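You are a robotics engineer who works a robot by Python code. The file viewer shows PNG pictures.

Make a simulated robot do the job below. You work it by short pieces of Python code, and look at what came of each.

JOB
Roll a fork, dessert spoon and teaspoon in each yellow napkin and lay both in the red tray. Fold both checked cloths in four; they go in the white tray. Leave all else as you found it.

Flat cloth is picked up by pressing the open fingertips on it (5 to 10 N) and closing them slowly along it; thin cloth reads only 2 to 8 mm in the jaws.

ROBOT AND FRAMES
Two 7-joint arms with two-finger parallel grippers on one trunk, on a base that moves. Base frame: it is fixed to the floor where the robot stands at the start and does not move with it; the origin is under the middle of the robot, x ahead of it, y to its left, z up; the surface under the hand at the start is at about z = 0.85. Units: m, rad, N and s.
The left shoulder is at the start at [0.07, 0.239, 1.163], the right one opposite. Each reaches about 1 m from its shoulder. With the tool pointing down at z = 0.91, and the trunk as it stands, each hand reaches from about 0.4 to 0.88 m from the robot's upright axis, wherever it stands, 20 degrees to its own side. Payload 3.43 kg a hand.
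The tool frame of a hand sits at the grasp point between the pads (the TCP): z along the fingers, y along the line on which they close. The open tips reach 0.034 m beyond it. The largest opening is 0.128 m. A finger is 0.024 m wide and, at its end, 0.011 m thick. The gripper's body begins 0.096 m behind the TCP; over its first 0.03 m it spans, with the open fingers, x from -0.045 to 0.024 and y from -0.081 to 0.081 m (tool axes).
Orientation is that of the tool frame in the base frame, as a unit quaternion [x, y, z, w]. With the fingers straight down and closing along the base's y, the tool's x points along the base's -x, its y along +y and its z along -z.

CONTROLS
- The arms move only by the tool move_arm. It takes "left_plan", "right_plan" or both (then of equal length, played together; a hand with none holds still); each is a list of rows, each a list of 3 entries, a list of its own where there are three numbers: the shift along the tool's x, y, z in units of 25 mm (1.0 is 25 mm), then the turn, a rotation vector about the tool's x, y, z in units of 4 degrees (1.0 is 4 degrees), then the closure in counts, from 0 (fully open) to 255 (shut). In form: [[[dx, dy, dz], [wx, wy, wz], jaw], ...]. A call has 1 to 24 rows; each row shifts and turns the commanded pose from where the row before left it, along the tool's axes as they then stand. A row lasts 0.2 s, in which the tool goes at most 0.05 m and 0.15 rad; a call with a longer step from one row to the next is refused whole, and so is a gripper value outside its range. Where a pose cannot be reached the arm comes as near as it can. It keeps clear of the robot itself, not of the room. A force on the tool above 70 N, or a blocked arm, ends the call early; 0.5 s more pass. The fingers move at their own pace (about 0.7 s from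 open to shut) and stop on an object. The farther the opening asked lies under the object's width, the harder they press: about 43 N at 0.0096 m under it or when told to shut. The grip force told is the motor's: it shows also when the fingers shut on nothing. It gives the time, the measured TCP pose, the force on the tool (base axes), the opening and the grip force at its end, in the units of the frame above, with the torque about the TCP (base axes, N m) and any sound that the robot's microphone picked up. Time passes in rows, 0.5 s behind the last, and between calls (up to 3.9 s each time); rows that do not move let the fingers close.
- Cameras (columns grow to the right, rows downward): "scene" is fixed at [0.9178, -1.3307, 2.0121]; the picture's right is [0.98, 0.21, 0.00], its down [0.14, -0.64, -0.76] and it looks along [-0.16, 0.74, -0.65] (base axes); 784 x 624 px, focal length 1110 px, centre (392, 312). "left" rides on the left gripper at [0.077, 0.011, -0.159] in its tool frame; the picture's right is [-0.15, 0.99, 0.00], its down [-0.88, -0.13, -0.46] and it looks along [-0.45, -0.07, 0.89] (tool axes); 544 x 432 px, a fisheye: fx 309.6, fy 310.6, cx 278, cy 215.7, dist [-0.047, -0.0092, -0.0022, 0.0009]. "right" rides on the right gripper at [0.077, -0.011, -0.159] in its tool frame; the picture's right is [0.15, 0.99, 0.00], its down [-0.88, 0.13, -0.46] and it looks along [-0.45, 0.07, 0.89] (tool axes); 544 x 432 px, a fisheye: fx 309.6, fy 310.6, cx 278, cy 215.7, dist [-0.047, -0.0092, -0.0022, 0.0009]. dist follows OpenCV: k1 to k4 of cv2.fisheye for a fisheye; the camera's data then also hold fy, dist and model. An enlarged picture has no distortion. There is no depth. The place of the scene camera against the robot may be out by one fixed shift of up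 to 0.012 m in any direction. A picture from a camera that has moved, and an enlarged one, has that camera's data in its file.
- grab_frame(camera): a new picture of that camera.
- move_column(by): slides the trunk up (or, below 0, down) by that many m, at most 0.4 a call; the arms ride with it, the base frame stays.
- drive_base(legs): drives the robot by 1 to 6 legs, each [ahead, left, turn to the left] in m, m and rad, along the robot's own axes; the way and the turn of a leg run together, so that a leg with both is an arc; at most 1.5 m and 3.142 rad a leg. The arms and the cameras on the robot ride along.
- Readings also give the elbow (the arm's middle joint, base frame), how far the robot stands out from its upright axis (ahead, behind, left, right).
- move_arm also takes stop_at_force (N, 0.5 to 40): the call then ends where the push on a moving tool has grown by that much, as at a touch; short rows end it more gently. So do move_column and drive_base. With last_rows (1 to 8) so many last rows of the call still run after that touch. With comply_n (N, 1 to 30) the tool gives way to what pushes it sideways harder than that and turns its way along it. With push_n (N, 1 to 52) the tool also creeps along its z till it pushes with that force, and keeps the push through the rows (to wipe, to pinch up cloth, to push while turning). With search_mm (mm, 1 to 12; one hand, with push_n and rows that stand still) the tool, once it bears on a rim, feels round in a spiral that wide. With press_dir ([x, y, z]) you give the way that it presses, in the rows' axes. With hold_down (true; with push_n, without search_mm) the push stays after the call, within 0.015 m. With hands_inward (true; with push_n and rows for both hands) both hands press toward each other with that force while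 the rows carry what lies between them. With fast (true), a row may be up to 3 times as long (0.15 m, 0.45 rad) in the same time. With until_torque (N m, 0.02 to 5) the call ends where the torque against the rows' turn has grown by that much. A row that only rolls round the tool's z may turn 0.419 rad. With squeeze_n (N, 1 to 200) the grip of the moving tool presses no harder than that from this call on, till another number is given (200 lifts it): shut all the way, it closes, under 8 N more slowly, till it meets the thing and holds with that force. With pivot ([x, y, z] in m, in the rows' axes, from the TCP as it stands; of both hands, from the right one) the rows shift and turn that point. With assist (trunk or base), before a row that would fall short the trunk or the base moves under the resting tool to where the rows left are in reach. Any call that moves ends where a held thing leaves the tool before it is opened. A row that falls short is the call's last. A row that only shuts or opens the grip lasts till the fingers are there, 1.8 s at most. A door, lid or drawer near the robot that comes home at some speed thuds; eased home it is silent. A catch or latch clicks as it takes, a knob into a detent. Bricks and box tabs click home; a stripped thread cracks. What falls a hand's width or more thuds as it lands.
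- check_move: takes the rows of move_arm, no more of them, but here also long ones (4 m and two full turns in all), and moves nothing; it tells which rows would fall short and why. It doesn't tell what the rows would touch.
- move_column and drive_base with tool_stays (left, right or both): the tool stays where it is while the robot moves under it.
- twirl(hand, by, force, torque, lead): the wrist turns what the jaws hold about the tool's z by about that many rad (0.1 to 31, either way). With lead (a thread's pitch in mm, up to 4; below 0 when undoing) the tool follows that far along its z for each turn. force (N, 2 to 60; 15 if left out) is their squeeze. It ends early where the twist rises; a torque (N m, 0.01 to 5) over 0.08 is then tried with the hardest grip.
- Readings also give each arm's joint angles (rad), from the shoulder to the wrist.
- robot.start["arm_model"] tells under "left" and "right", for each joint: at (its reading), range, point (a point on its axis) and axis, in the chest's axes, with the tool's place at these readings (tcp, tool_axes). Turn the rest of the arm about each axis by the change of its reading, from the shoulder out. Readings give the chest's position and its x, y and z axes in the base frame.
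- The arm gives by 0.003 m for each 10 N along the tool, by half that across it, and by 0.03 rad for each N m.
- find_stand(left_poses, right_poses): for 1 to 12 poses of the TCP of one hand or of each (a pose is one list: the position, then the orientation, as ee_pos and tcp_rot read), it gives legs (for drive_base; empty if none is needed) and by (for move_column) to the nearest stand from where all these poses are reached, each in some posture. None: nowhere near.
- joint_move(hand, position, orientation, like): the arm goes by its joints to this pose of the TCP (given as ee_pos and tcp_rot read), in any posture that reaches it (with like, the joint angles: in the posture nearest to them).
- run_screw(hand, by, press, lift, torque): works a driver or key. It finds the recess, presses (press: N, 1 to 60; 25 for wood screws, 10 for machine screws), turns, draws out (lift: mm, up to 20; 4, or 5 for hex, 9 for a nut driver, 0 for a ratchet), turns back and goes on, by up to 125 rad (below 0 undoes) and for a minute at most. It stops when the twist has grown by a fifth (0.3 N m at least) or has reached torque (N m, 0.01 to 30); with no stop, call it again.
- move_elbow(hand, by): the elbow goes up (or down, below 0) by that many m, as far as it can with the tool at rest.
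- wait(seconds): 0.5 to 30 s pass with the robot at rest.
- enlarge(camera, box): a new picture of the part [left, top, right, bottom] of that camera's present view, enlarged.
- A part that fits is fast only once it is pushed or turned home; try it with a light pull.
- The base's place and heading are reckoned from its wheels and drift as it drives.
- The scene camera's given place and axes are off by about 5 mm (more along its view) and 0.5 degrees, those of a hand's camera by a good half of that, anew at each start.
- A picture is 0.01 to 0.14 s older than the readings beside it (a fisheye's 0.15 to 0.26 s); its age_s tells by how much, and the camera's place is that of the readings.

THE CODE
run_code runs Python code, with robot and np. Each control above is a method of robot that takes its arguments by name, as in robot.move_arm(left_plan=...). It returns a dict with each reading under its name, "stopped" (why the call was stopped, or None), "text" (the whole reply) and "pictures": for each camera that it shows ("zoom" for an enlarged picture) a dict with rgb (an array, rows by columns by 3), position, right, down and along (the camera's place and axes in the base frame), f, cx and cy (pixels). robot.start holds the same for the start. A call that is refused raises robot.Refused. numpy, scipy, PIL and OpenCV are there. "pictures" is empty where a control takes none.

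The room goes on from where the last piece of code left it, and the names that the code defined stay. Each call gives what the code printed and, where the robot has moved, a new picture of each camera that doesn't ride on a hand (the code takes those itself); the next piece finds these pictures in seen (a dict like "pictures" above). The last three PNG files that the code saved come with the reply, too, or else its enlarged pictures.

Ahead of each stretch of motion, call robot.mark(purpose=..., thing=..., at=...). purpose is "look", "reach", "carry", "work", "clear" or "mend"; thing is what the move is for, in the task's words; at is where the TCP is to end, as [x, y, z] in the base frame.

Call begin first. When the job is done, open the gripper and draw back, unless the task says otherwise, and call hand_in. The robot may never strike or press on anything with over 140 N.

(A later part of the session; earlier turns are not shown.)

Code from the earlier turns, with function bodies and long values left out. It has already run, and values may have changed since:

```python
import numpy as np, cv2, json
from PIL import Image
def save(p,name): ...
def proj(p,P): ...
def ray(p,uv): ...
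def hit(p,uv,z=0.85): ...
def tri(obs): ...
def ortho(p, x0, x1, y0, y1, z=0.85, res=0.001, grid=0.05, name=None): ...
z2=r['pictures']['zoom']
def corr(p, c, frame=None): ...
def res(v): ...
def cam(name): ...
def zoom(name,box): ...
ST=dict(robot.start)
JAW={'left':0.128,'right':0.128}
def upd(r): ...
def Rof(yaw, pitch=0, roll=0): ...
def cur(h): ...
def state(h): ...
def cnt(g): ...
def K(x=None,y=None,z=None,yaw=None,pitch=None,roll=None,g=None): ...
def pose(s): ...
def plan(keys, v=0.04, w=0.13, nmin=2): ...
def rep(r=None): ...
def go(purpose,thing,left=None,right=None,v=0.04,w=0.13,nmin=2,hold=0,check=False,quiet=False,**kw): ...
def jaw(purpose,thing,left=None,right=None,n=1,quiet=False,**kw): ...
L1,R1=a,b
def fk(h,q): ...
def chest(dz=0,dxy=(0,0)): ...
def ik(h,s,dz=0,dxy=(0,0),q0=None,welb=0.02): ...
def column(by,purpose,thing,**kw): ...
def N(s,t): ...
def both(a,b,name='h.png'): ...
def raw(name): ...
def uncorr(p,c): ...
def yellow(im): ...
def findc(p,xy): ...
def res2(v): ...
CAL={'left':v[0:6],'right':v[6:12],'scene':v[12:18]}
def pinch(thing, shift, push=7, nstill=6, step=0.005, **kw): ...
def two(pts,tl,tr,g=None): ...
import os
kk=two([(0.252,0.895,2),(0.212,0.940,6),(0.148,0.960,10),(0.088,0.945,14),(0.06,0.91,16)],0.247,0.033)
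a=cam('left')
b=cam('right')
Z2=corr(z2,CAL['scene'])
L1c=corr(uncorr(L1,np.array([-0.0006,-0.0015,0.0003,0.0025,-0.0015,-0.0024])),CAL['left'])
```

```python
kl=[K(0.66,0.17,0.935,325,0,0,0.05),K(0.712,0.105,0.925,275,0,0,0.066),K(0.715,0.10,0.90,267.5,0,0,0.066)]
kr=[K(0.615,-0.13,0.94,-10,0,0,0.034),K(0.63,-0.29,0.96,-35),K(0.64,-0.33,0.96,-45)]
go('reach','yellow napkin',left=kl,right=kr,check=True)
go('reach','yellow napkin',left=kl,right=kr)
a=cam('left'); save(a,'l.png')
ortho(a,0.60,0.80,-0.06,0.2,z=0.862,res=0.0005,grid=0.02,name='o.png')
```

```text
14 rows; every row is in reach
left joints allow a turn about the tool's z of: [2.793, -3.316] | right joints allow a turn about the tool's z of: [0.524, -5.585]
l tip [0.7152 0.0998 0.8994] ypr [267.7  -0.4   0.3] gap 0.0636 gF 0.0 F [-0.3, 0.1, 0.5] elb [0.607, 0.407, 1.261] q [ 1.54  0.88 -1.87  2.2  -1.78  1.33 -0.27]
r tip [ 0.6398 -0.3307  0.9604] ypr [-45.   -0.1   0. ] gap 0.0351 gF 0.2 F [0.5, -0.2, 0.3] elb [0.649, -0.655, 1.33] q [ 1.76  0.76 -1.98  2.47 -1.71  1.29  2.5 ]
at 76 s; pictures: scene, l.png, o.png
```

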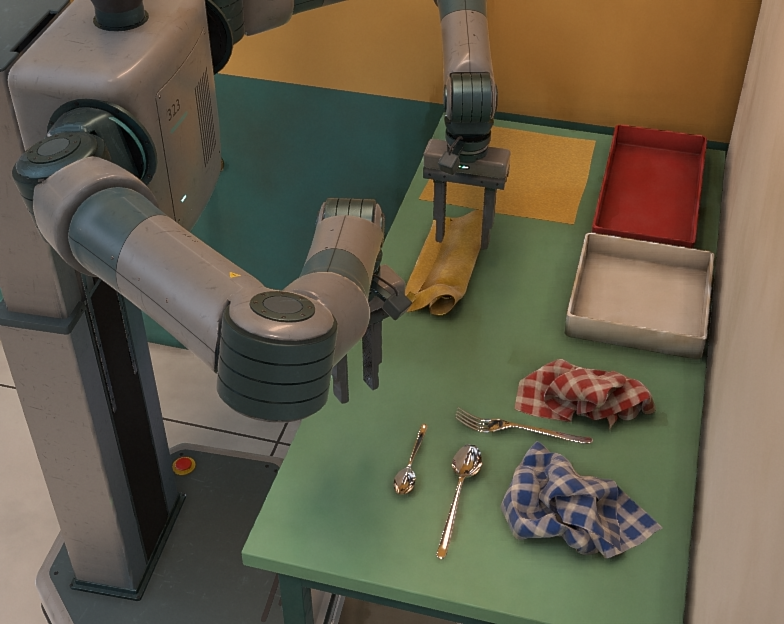

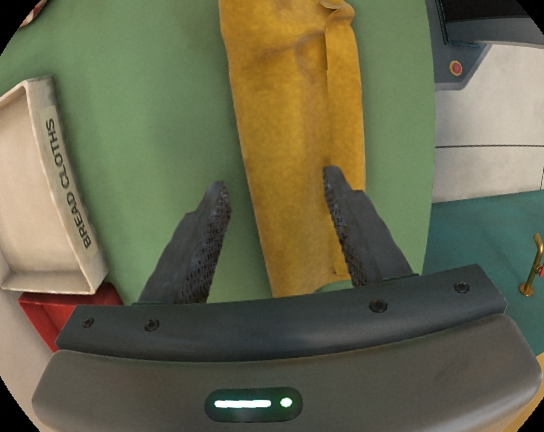

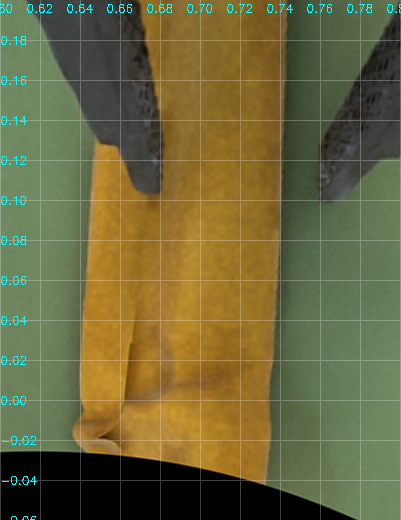

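```python
go('reach','yellow napkin',left=[K(0.715,0.10,0.88,267.5,0,0,0.066)],v=0.02,quiet=True)
r=go('reach','yellow napkin',left=[K(0.715,0.10,0.8535,267.5,0,0,0.066)],v=0.005,stop_at_force=4)
a=cam('left'); save(a,'l.png')
save(zoom('scene',[380,200,540,327]),'z.png')
```

```text
left joints allow a turn about the tool's z of: [2.793, -3.316]
l tip [0.7151 0.0993 0.853 ] ypr [ 2.676e+02  2.000e-01 -2.000e-01] gap 0.0636 gF 0.0 F [-0.1, -0.1, 0.7] elb [0.609, 0.403, 1.237] q [ 1.46  0.87 -1.92  2.16 -1.88  1.26 -0.26]
r tip [ 0.64   -0.3305  0.9598] ypr [-44.9  -0.1   0. ] gap 0.0351 gF 0.1 F [0.5, -0.4, -0.3] elb [0.649, -0.655, 1.329] q [ 1.76  0.76 -1.98  2.47 -1.71  1.29  2.5 ]
at 79 s; pictures: scene, l.png, z.png
```

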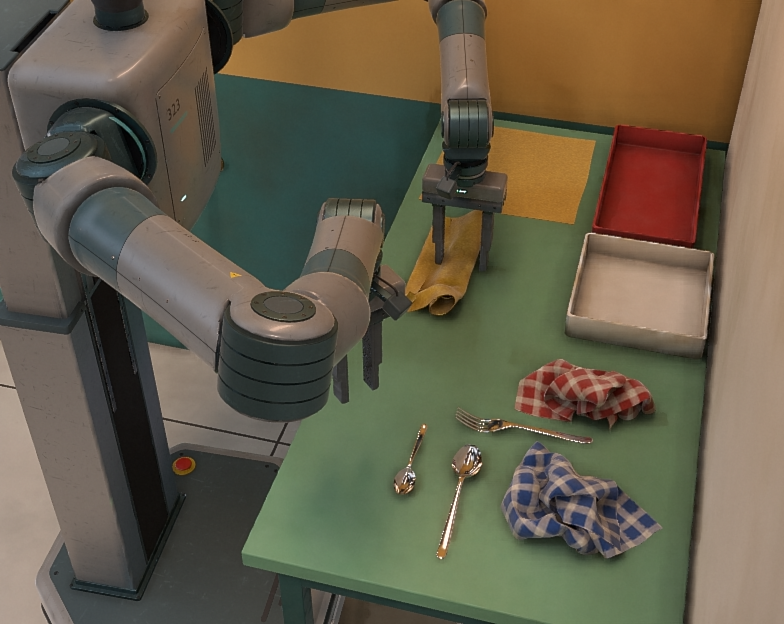

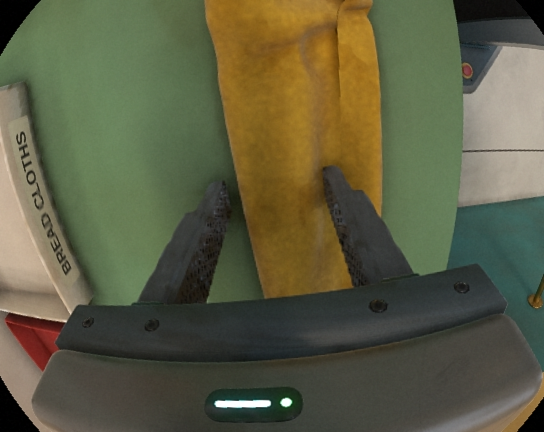

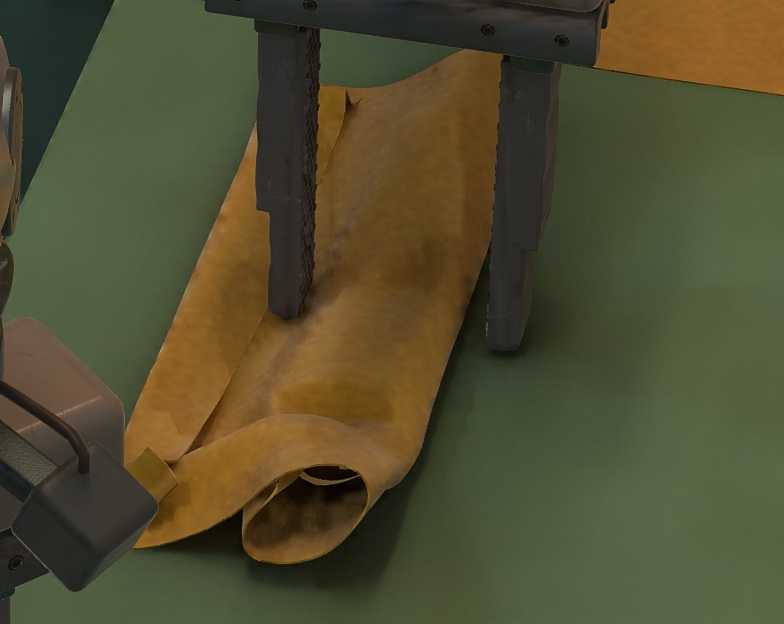

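```python
jaw('reach','yellow napkin',left=0.012,n=8,squeeze_n=14)
a=cam('left'); save(a,'l.png')
save(zoom('scene',[380,200,540,327]),'z.png')
```

```text
left joints allow a turn about the tool's z of: [2.793, -3.316]
l tip [0.7148 0.0999 0.8533] ypr [ 2.676e+02 -1.000e-01  1.000e-01] gap 0.0127 gF 4.1 F [-0.3, 0.7, 1.9] elb [0.61, 0.402, 1.237] q [ 1.46  0.86 -1.91  2.16 -1.88  1.26 -0.27]
r tip [ 0.6399 -0.3306  0.9598] ypr [-44.9  -0.1   0. ] gap 0.0351 gF 0.2 F [0.5, -0.3, 0.0] elb [0.649, -0.655, 1.329] q [ 1.76  0.76 -1.98  2.47 -1.71  1.29  2.5 ]
at 83 s; pictures: scene, l.png, z.png
```

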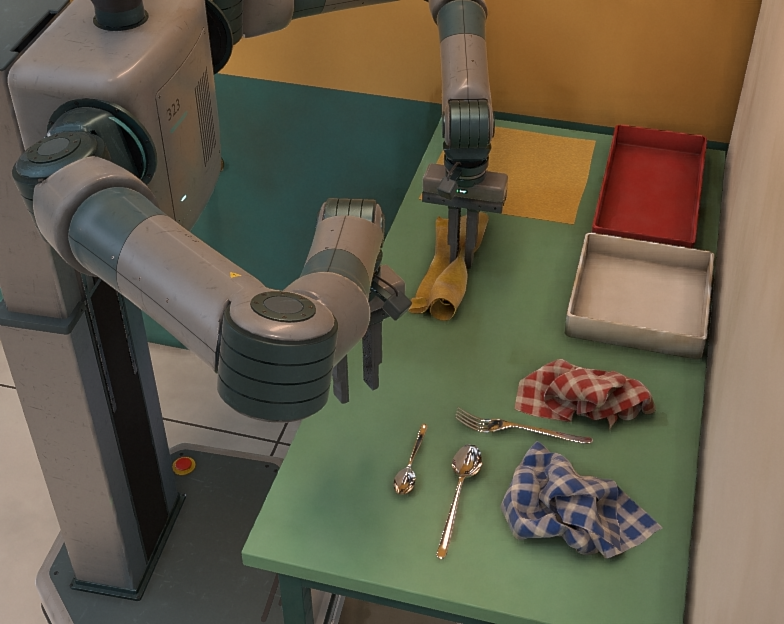

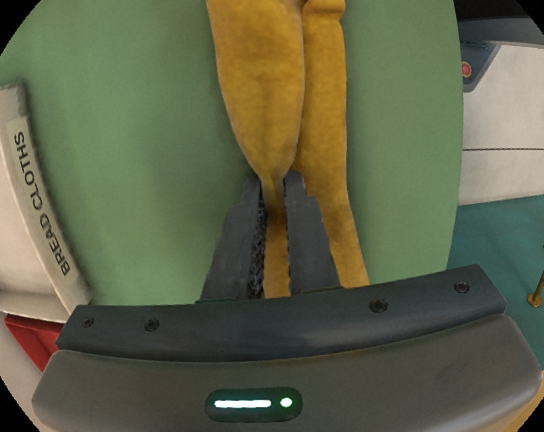

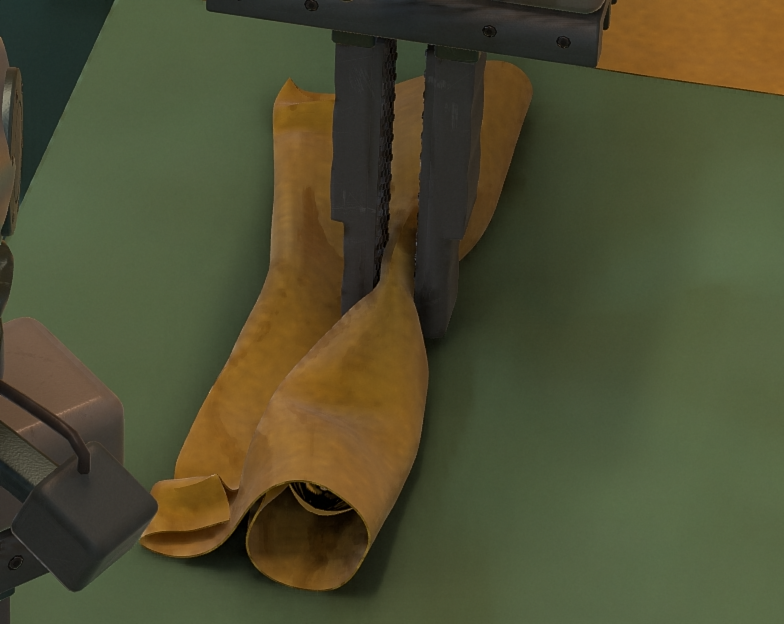

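```python
jaw('reach','yellow napkin',left=0.0,squeeze_n=18)
go('carry','yellow napkin',left=[K(0.722,0.102,0.89,267.3,3),K(0.76,0.125,0.945,267,10)],v=0.02,w=0.08)
a=cam('left'); save(a,'l.png')
save(zoom('scene',[400,140,600,300]),'z.png')
```

```text
left joints allow a turn about the tool's z of: [2.793, -3.316]
l tip [0.7147 0.1    0.8536] ypr [ 2.676e+02 -2.000e-01  1.000e-01] gap 0.012 gF 14.6 F [-0.4, 0.7, 1.4] elb [0.61, 0.402, 1.237] q [ 1.46  0.86 -1.91  2.16 -1.87  1.26 -0.27]
r tip [ 0.64   -0.3305  0.9598] ypr [-44.9  -0.1   0. ] gap 0.0351 gF 0.2 F [0.3, -0.3, 0.0] elb [0.649, -0.655, 1.329] q [ 1.76  0.76 -1.98  2.47 -1.71  1.29  2.5 ]
left joints allow a turn about the tool's z of: [2.793, -3.316]
l tip [0.7601 0.1258 0.9445] ypr [2.671e+02 1.020e+01 2.000e-01] gap 0.0111 gF 15.6 F [-0.1, 0.2, -0.4] elb [0.581, 0.43, 1.284] q [ 1.62  0.96 -1.85  2.24 -1.88  1.32 -0.3 ]
r tip [ 0.6401 -0.3305  0.9597] ypr [-45.   -0.1   0. ] gap 0.0351 gF 0.1 F [-0.1, 0.0, 0.1] elb [0.649, -0.654, 1.33] q [ 1.76  0.76 -1.98  2.47 -1.71  1.29  2.5 ]
at 86 s; pictures: scene, l.png, z.png
```

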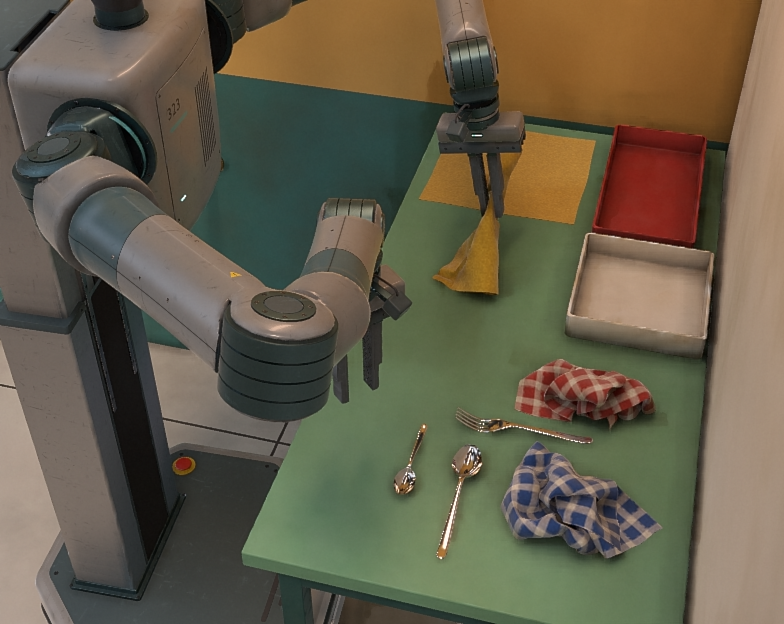

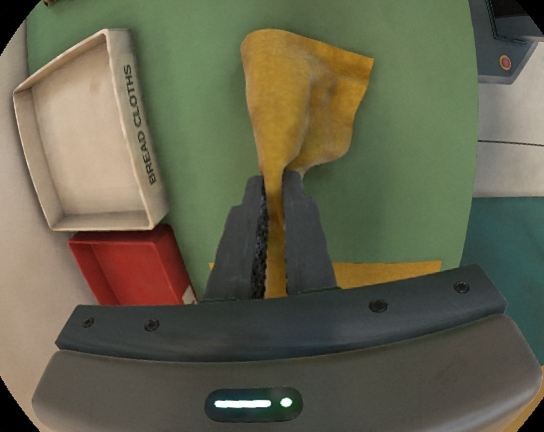

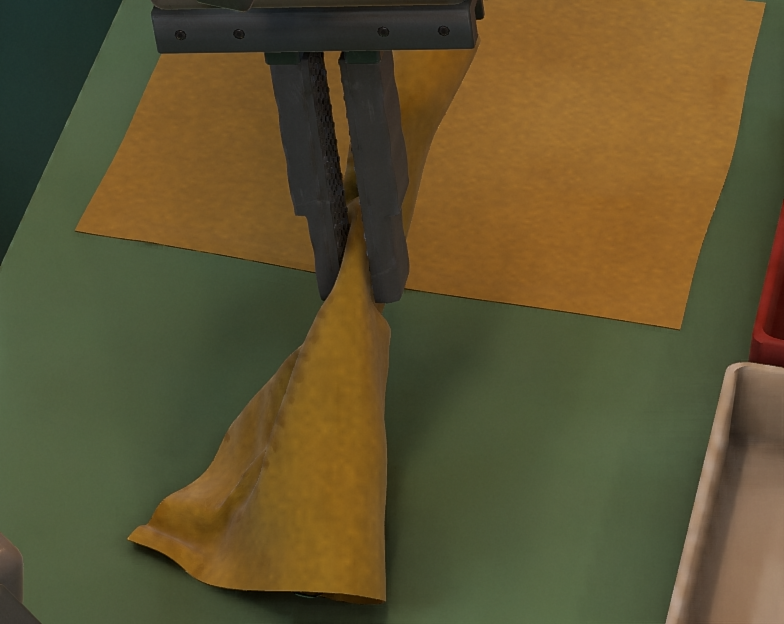

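```python
b=cam('right'); both(zoom('left',[200,10,400,210]),zoom('right',[0,130,200,400]),'hz.png'); save(b,'r.png')
save(zoom('scene',[410,210,540,314]),'z.png')
print(ST['left_moment'],ST['left_wrist_force'])
```

```text
[-0.04, 0.01, -0.01] [-0.1, 0.2, -0.4]
at 86 s; pictures: hz.png, r.png, z.png
```

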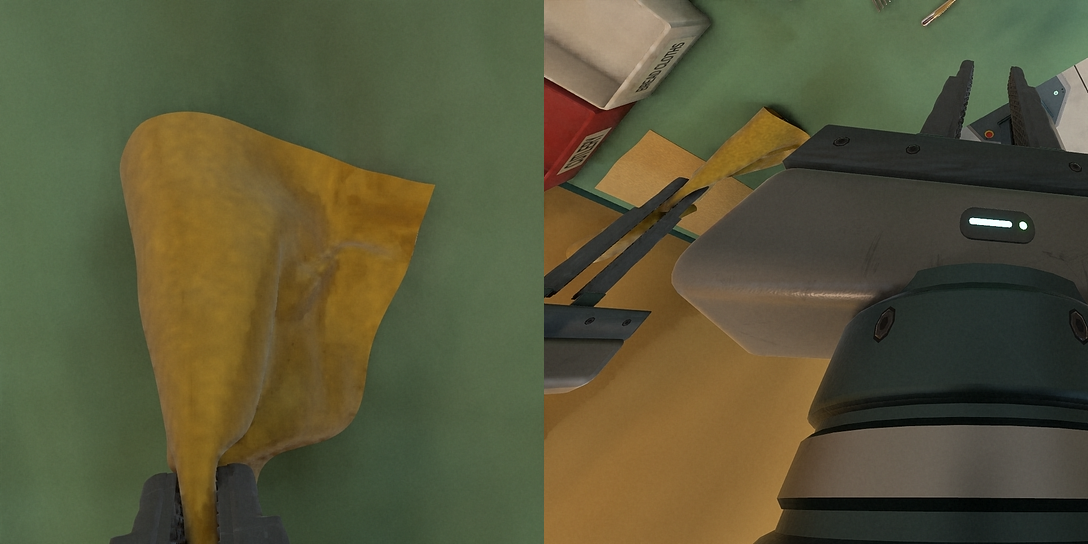

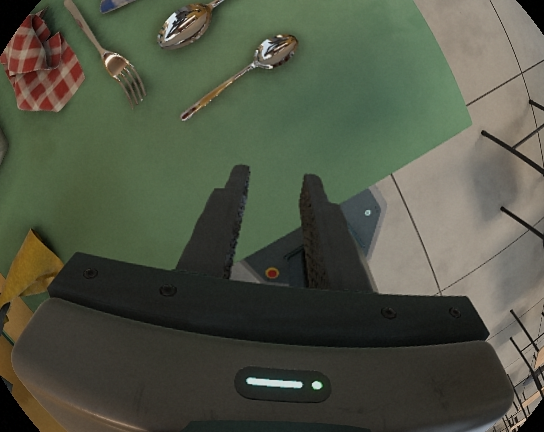

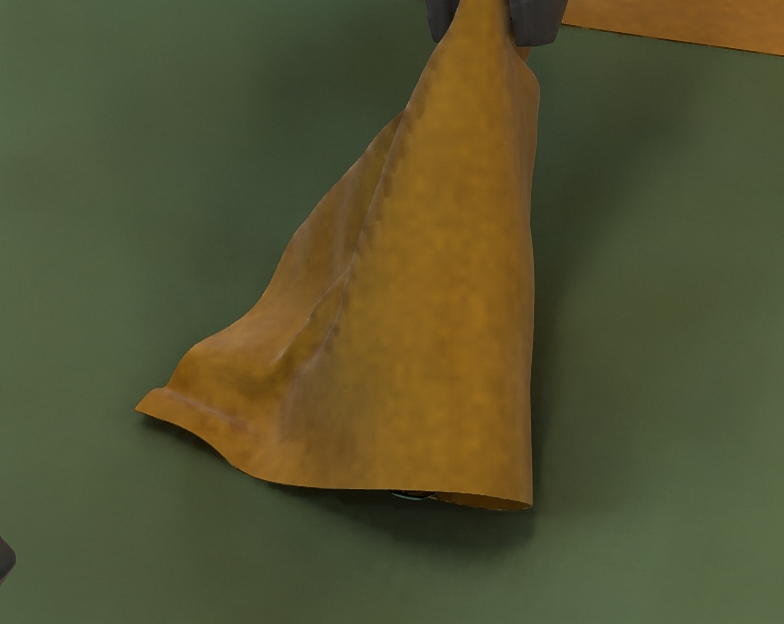

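```python
zs=zoom('scene',[410,210,540,314]); zl=zoom('left',[200,10,400,210]); zr_=zoom('right',[0,130,200,400])
print('tail corner',tri([(zs,(135,410)),(zl,(434,185))]))
print('far corner',tri([(zs,(532,503)),(zr_,(221,107))]), tri([(zs,(532,503)),(zl,(135,128))]))
for zz_ in(0.852,0.86,0.87): print(zz_,np.round(hit(zs,(415,497),zz_),3))
zs2=zoom('scene',[455,275,505,305]); save(zs2,'z.png')
zs3=zoom('scene',[440,110,570,240]); save(zs3,'z2.png')
save(zoom('right',[0,215,75,345]),'zr.png')
```

```text
tail corner (array([0.67596564, 0.05105261, 0.85354065]), [np.float64(0.0008855944920988521), np.float64(0.0008855944920985746)])
far corner (array([0.78780836, 0.04639383, 0.84116107]), [np.float64(0.0012994146814591405), np.float64(0.0012994146814590012)]) (array([0.78389637, 0.01386029, 0.86733649]), [np.float64(0.006725050842067087), np.float64(0.00672505084206718)])
0.852 [0.757 0.032 0.852]
0.86 [0.758 0.022 0.86 ]
0.87 [0.76 0.01 0.87]
at 86 s; pictures: z.png, z2.png, zr.png
```

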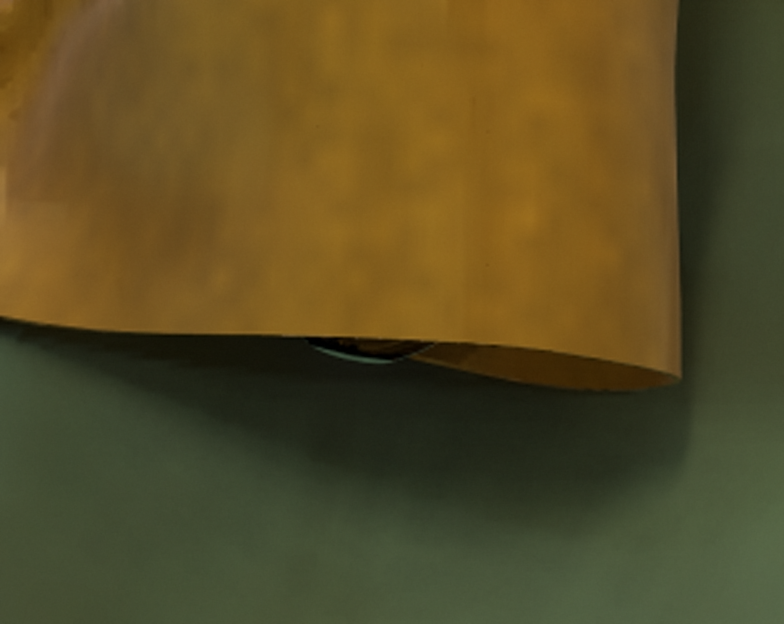

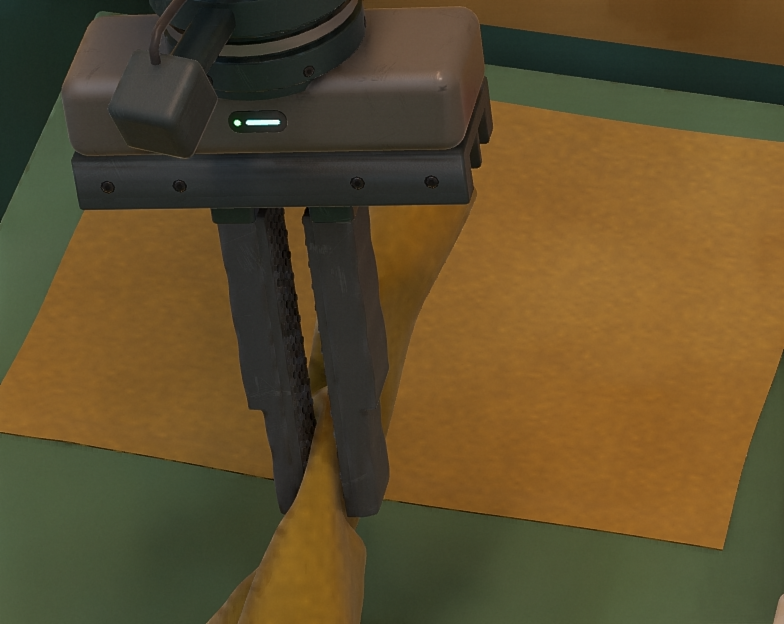

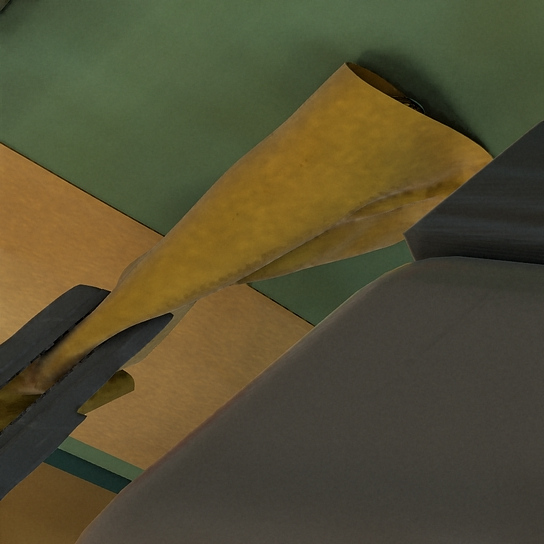

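```python
go('mend','yellow napkin',left=[K(0.764,0.15,0.912,267,6),K(0.769,0.164,0.873,267,2),K(0.771,0.166,0.857,267,0)],v=0.014,w=0.08)
a=cam('left'); save(a,'l.png')
save(zoom('scene',[400,170,580,313]),'z.png')
```

```text
left joints allow a turn about the tool's z of: [2.443, -3.491]
l tip [0.7714 0.1652 0.862 ] ypr [ 2.67e+02 -0.00e+00 -2.00e-01] gap 0.0084 gF 15.0 F [-1.4, 0.3, 13.1] elb [0.586, 0.425, 1.253] q [ 1.52  0.94 -1.92  1.97 -1.76  1.22 -0.56]
r tip [ 0.6397 -0.3306  0.96  ] ypr [-45.   -0.1   0. ] gap 0.0351 gF 0.0 F [0.1, 0.0, -0.1] elb [0.649, -0.654, 1.329] q [ 1.76  0.76 -1.98  2.47 -1.7   1.29  2.49]
at 91 s; pictures: scene, l.png, z.png
```

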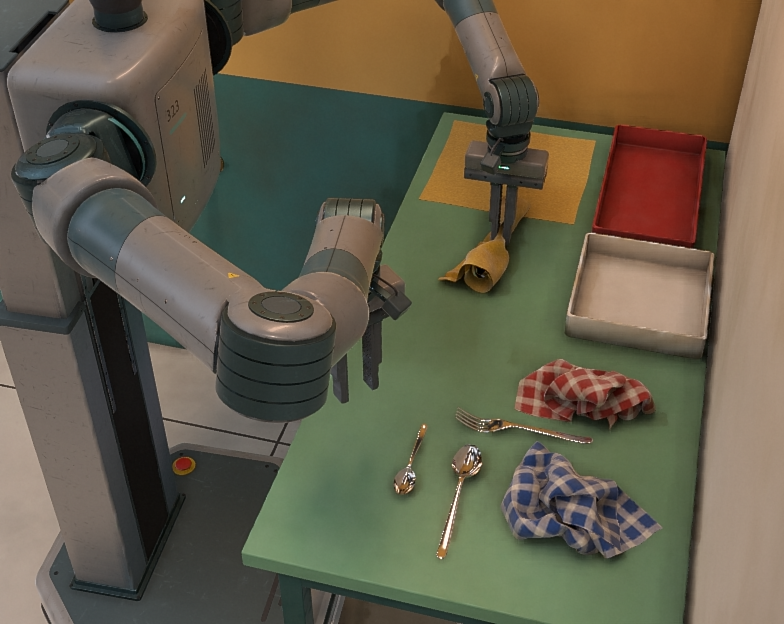

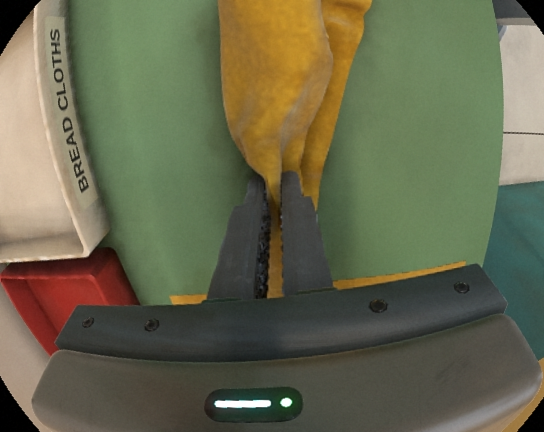

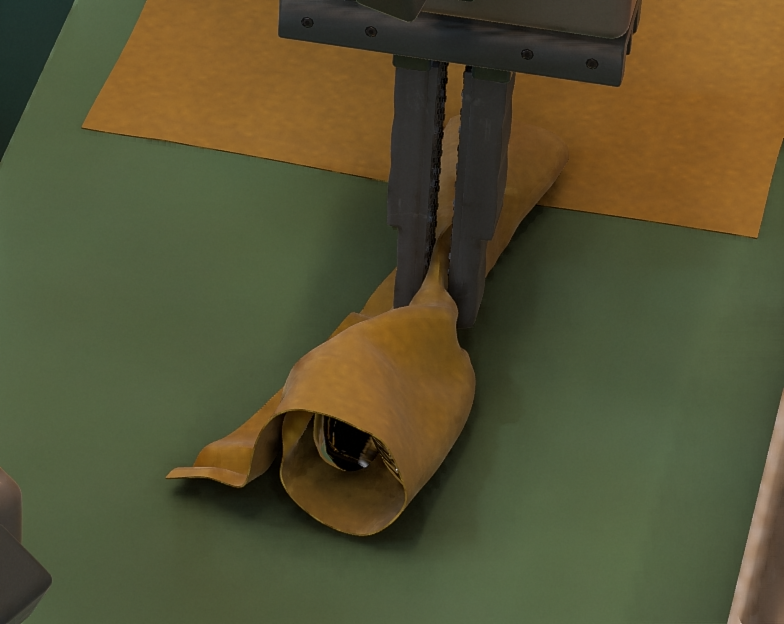

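```python
go('mend','yellow napkin',left=[K(z=0.8665,g=0.016),K(z=0.868,g=0.05),K(0.77,0.15,0.905,267,0,0,0.07)],v=0.008)
a=cam('left'); save(a,'l.png')
save(zoom('scene',[400,170,580,313]),'z.png')
ortho(a,0.66,0.86,-0.0,0.32,z=0.865,res=0.0005,grid=0.02,name='o.png')
```

```text
left joints allow a turn about the tool's z of: [2.443, -3.491]
l tip [0.769  0.15   0.8995] ypr [ 2.671e+02 -2.000e-01  0.000e+00] gap 0.068 gF 0.1 F [-0.1, 0.4, 0.3] elb [0.59, 0.422, 1.269] q [ 1.57  0.93 -1.88  2.02 -1.71  1.29 -0.52]
r tip [ 0.6402 -0.3302  0.9602] ypr [-44.9  -0.1   0. ] gap 0.0351 gF 0.0 F [-0.1, 0.2, 0.7] elb [0.649, -0.655, 1.329] q [ 1.76  0.76 -1.98  2.47 -1.7   1.29  2.5 ]
at 93 s; pictures: scene, l.png, z.png, o.png
```

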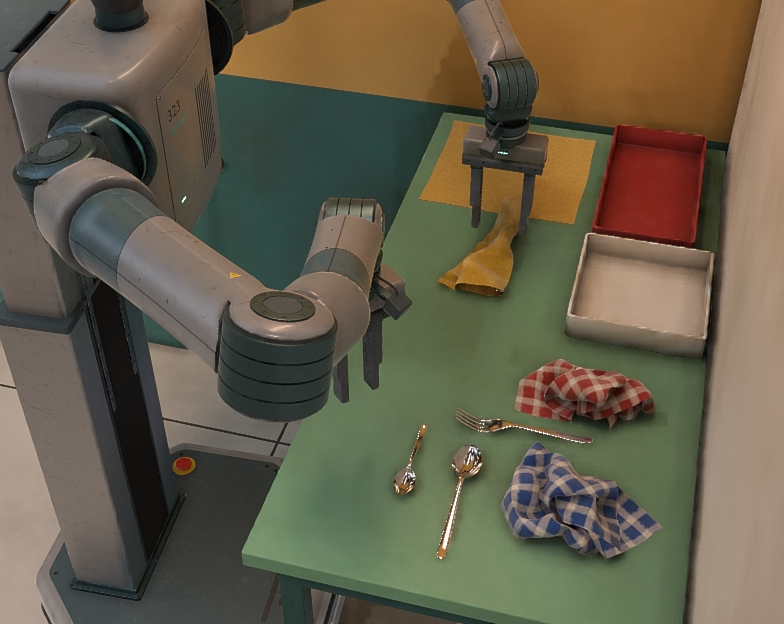

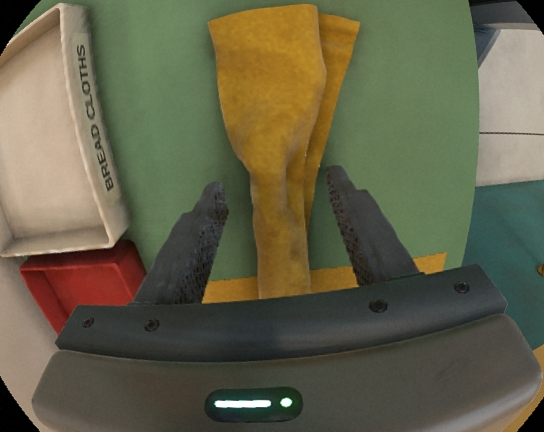

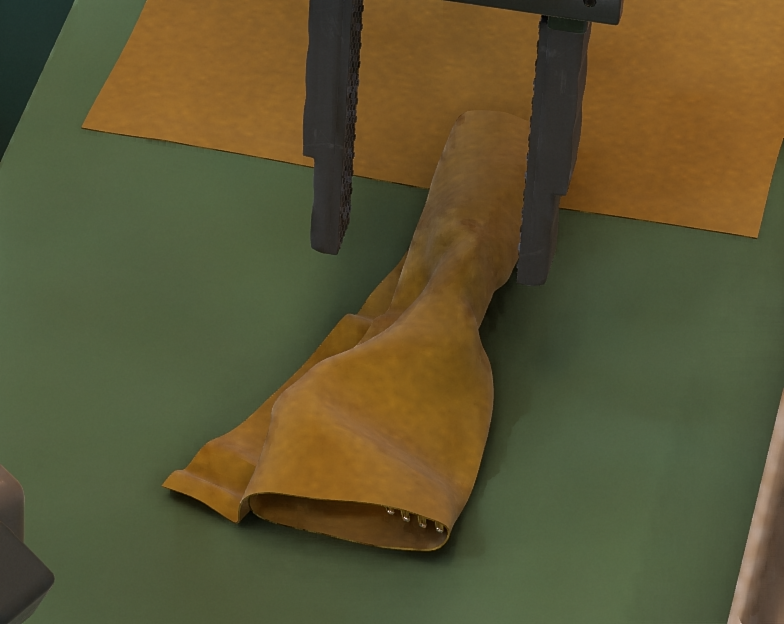

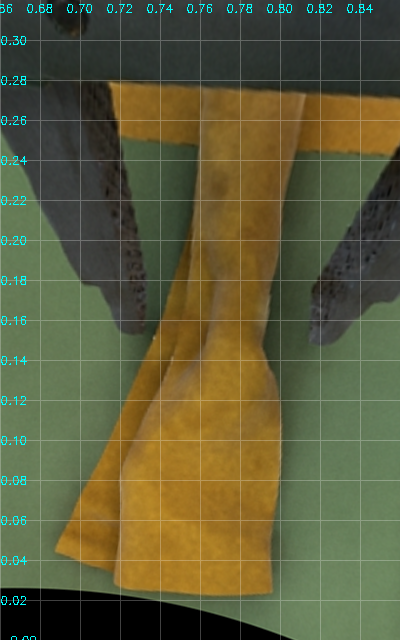

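```python
def slide(purpose,thing,d,push=5,nstill=4,step=0.008,**kw):
    pl={}; n=max(int(np.ceil(np.linalg.norm(x)/step)) for x in d.values())
    for h,x in d.items():
        p,R=cur(h); dd=R.T@np.array([x[0],x[1],0.])/0.025/n; j=round(cnt(JAW[h]))
        pl[h+'_plan']=[[[0,0,0],[0,0,0],j]]*nstill+[[list(map(float,dd)),[0,0,0],j]]*n; h0=h
    robot.mark(purpose=purpose,thing=thing,at=[float(x) for x in cur(h0)[0]+[d[h0][0],d[h0][1],0]])
    r=upd(robot.move_arm(**pl,push_n=push,**kw)); rep(r); return r
go('mend','yellow napkin',left=[K(0.73,0.09,0.905,264,0,0,0.01),K(0.705,0.056,0.88,262,0,0,0.0),K(0.704,0.056,0.857)],v=0.025,quiet=True)
slide('mend','yellow napkin',{'left':(-0.042,0.004)},push=4,step=0.006)
a=cam('left'); save(a,'l.png')
save(zoom('scene',[400,170,580,313]),'z.png')
```

```text
left joints allow a turn about the tool's z of: [2.967, -3.316]
l tip [0.6631 0.0608 0.8563] ypr [2.62e+02 4.00e-01 2.00e-01] gap 0.002 gF 18.8 F [1.5, 0.1, 4.4] elb [0.627, 0.383, 1.225] q [ 1.44  0.8  -1.92  2.32 -1.96  1.32 -0.14]
r tip [ 0.6401 -0.3306  0.9601] ypr [-45.   -0.1   0. ] gap 0.0351 gF 0.2 F [-0.2, 0.0, 0.6] elb [0.649, -0.655, 1.329] q [ 1.76  0.76 -1.98  2.47 -1.7   1.29  2.5 ]
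at 98 s; pictures: scene, l.png, z.png
```

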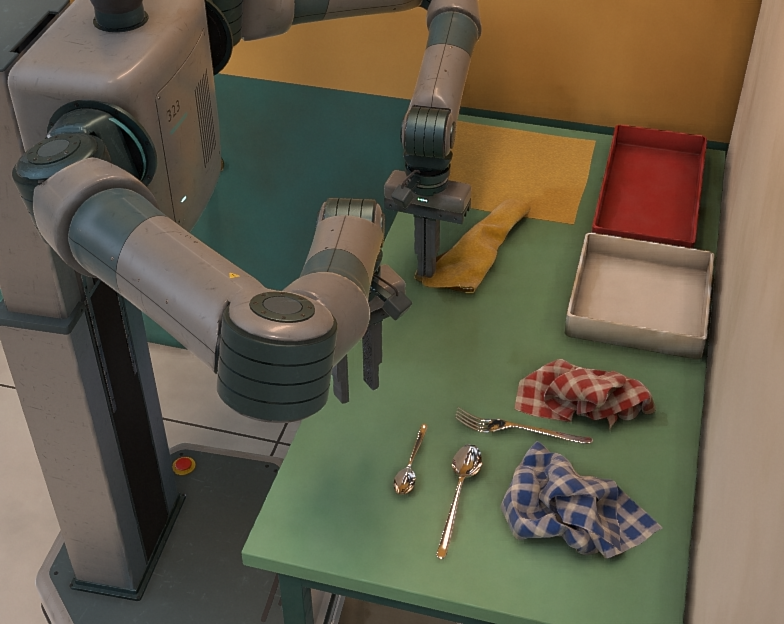

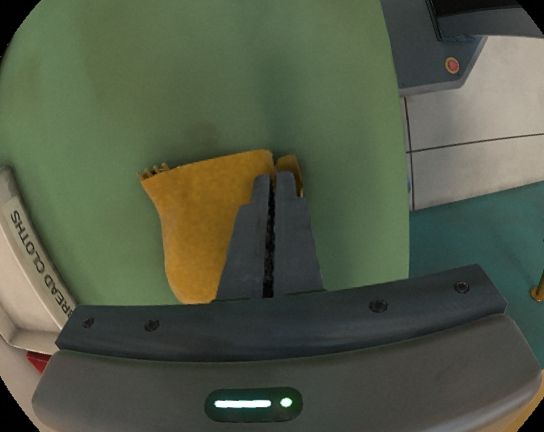

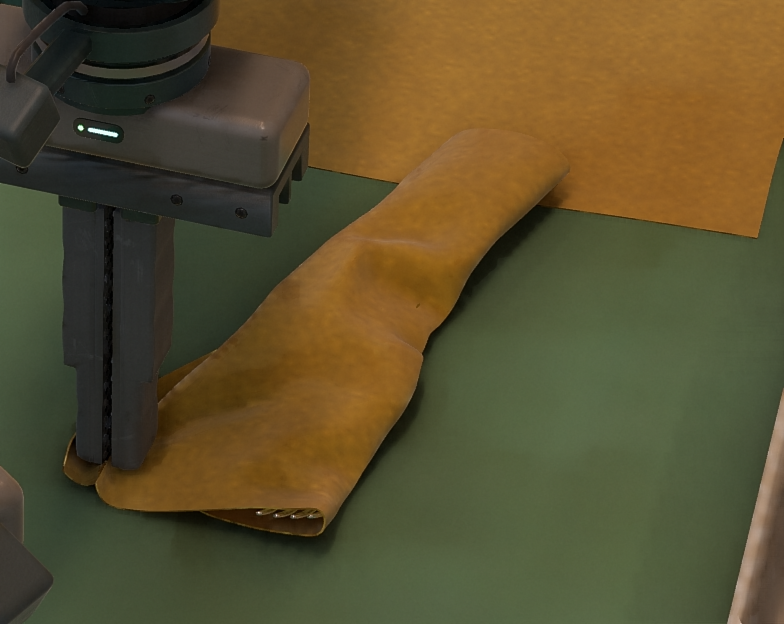

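```python
kl=[K(0.665,0.065,0.89,265,0,0,0.01),K(0.70,0.20,0.93,320,0,0,0.03),K(0.715,0.26,0.93,345,0,0,0.034)]
kr=[K(0.64,-0.30,0.96,-42),K(0.64,-0.06,0.94,-15),K(0.65,0.04,0.91,-8,0,0,0.034)]
go('mend','yellow napkin',left=kl,right=kr,check=True)
go('mend','yellow napkin',left=kl,right=kr)
a=cam('left'); b=cam('right'); both(a,b)
def orth2(a,b,x0,x1,y0,y1,z=0.855,res=0.0007,name='o.png'):
    ims=[]
    for p in (a,b):
        ortho(p,x0,x1,y0,y1,z=z,res=res,grid=0.02 if res<0.0009 else 0.05,name='/tmp/t.png'); ims.append(np.array(Image.open('/tmp/t.png')))
    Image.fromarray(np.hstack(ims)).save(name)
orth2(a,b,0.60,0.88,-0.02,0.34)
```

```text
13 rows; every row is in reach
left joints allow a turn about the tool's z of: [3.491, -2.269] | right joints allow a turn about the tool's z of: [0.873, -5.061]
l tip [0.7137 0.2603 0.9279] ypr [ 3.447e+02 -3.000e-01 -2.000e-01] gap 0.033 gF 0.0 F [0.0, 0.0, 0.4] elb [0.475, 0.492, 1.269] q [ 1.55  1.25 -1.78  2.12 -1.7   1.38  0.61]
r tip [0.6494 0.0402 0.9093] ypr [-7.9 -0.1 -0.1] gap 0.0351 gF 0.0 F [0.6, -0.4, 1.3] elb [0.733, -0.275, 1.277] q [ 1.59 -0.18 -1.85  1.76 -1.61  1.28  2.08]
at 102 s; pictures: scene, h.png, t.png, o.png
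```

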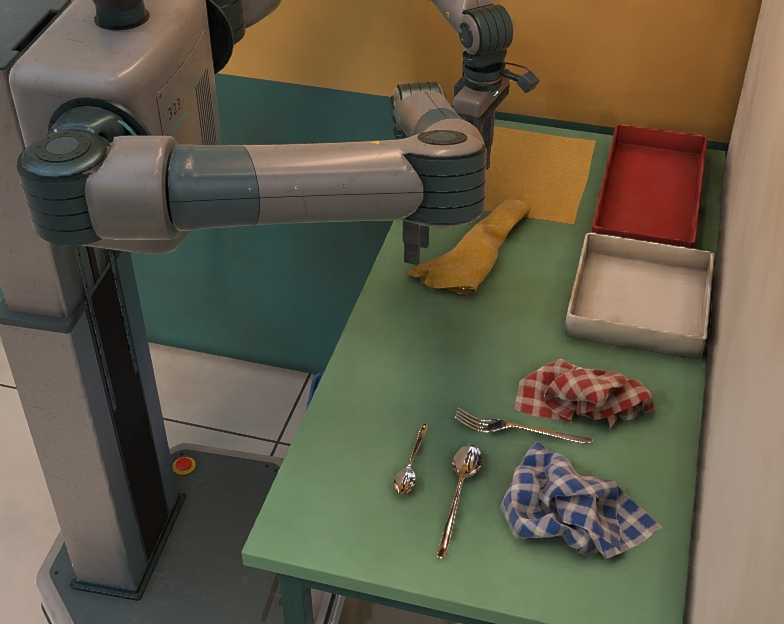

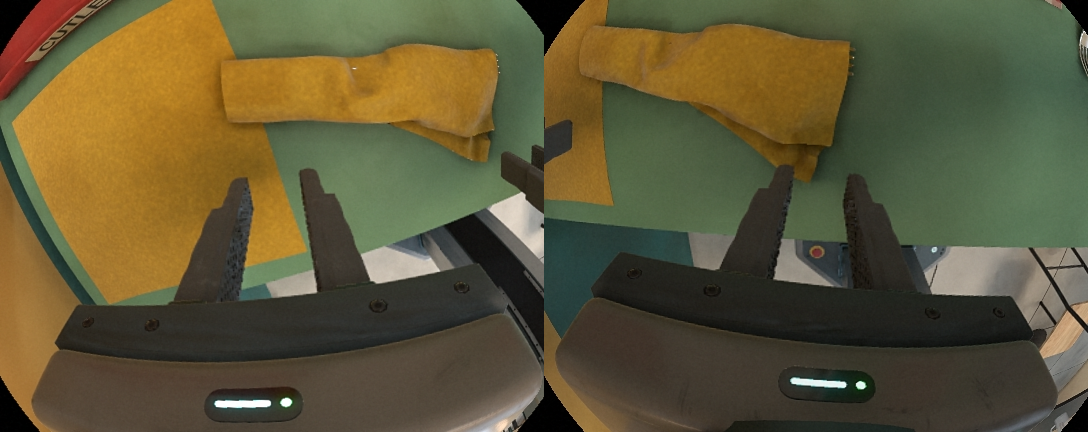

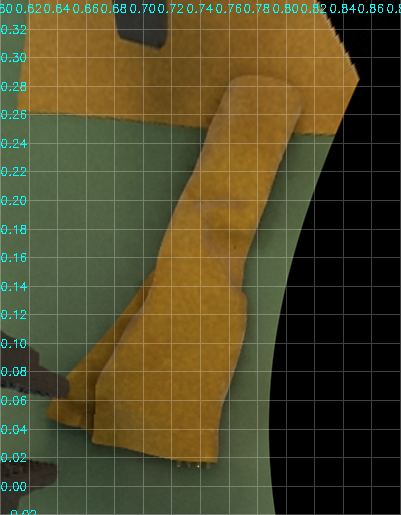

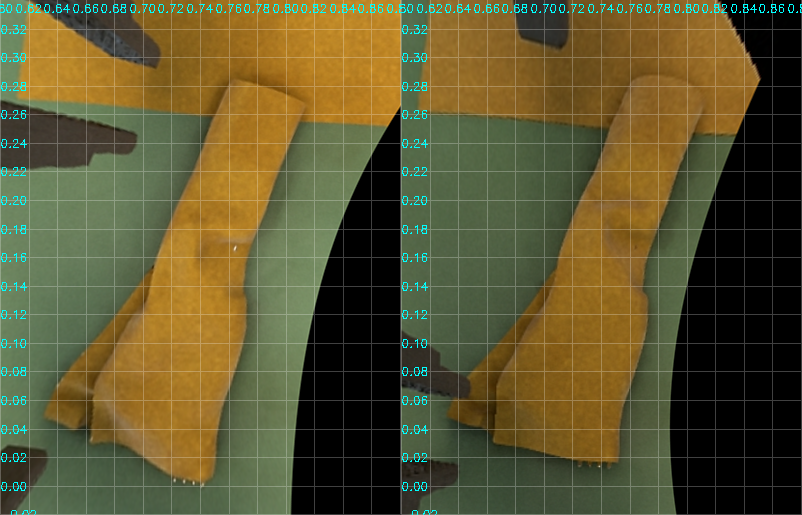

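```python
def orth2(a,b,x0,x1,y0,y1,z=0.855,res=0.0007,name='o.png'):
    ims=[]
    for p in (a,b):
        ortho(p,x0,x1,y0,y1,z=z,res=res,grid=0.02 if res<0.0009 else 0.05,name='/tmp/t.bmp'); ims.append(np.array(Image.open('/tmp/t.bmp')))
    Image.fromarray(np.hstack(ims)).save(name)
go('mend','yellow napkin',right=[K(0.648,0.057,0.88,0,0,0,0.024),K(0.648,0.058,0.858,3)],v=0.02,quiet=True)
pinch('yellow napkin',{'right':(0,0)},nstill=5,step=0.004)
go('mend','yellow napkin',right=[K(0.66,0.05,0.90,0),K(0.71,0.04,0.955,-5),K(0.775,0.02,0.965,-10)],v=0.022)
a=cam('left'); b=cam('right'); both(a,b)
save(zoom('scene',[400,170,580,313]),'z.png')
```

```text
right joints allow a turn about the tool's z of: [1.396, -4.887]
l tip [0.7135 0.2604 0.928 ] ypr [ 3.448e+02 -3.000e-01 -2.000e-01] gap 0.033 gF 0.1 F [-0.3, -0.1, 0.2] elb [0.476, 0.491, 1.271] q [ 1.55  1.25 -1.79  2.12 -1.7   1.37  0.61]
r tip [0.6482 0.0587 0.8511] ypr [2.9 0.1 0.3] gap 0.002 gF 42.7 F [0.0, 0.1, 6.1] elb [0.725, -0.2529, 1.24] q [ 1.5  -0.23 -1.94  1.66 -1.68  1.22  1.88]
right joints allow a turn about the tool's z of: [1.222, -4.712]
l tip [0.7138 0.2604 0.928 ] ypr [ 3.448e+02 -3.000e-01 -2.000e-01] gap 0.033 gF 0.0 F [-0.1, 0.3, 0.1] elb [0.476, 0.491, 1.271] q [ 1.55  1.25 -1.79  2.12 -1.7   1.37  0.61]
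r tip [0.7751 0.0205 0.9627] ypr [-10.1   0.2  -0. ] gap 0.002 gF 42.5 F [-0.2, 0.0, -0.2] elb [0.741, -0.312, 1.304] q [ 1.64 -0.09 -1.78  1.5  -1.49  1.35  1.76]
at 109 s; pictures: scene, h.png, z.png
```

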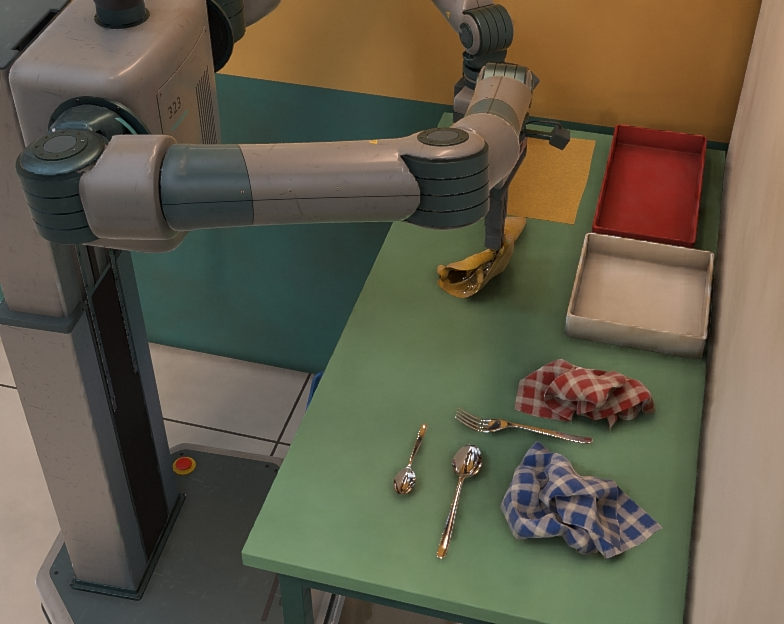

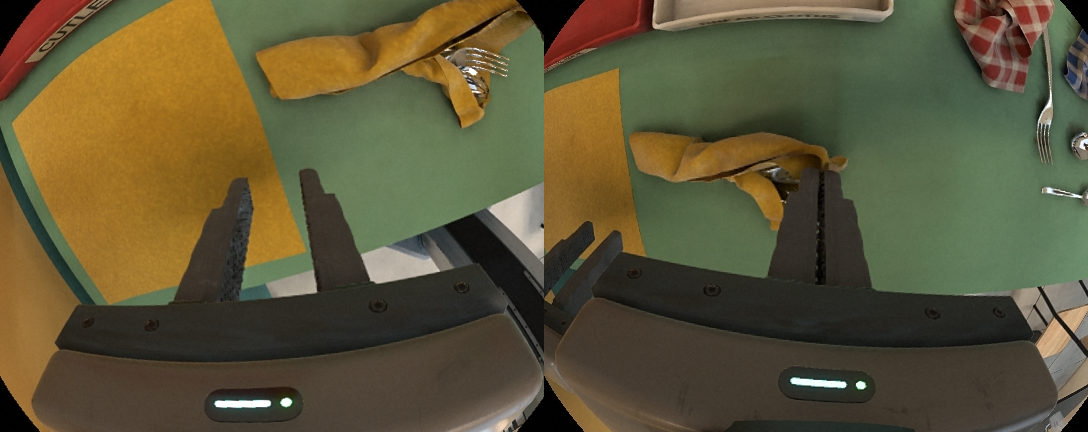

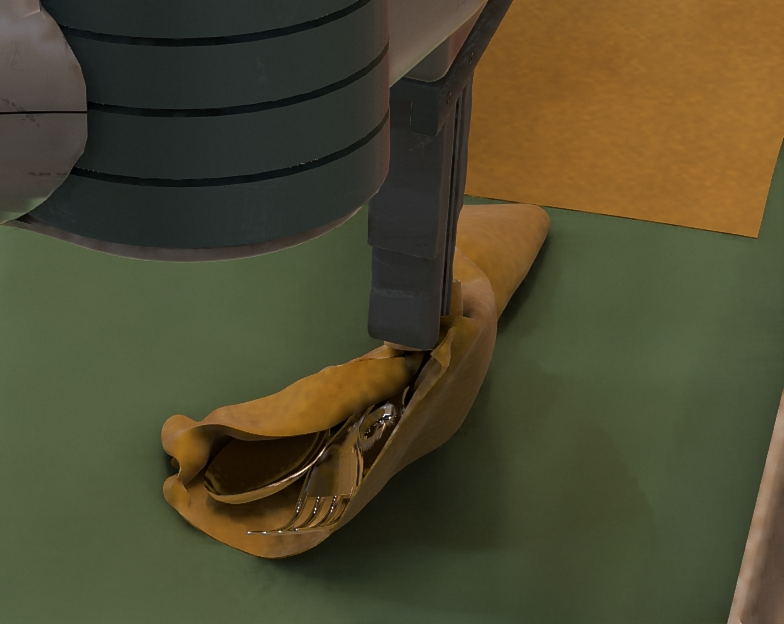

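```python
go('mend','yellow napkin',right=[K(0.83,0.055,0.945,-10),K(0.875,0.055,0.90,-10)],v=0.02)
a=cam('left'); b=cam('right'); both(a,b)
save(zoom('scene',[400,170,580,313]),'z.png')
```

```text
right joints allow a turn about the tool's z of: [1.571, -4.363]
l tip [0.7138 0.2604 0.9279] ypr [ 3.447e+02 -3.000e-01 -2.000e-01] gap 0.033 gF 0.0 F [-0.1, 0.1, 0.2] elb [0.476, 0.491, 1.271] q [ 1.55  1.25 -1.79  2.13 -1.7   1.38  0.61]
r tip [0.8752 0.0552 0.8994] ypr [-10.1   0.2  -0. ] gap 0.002 gF 43.2 F [-0.5, 0.1, 1.0] elb [0.722, -0.244, 1.245] q [ 1.5  -0.25 -1.82  0.95 -1.5   1.34  1.38]
at 111 s; pictures: scene, h.png, z.png
```

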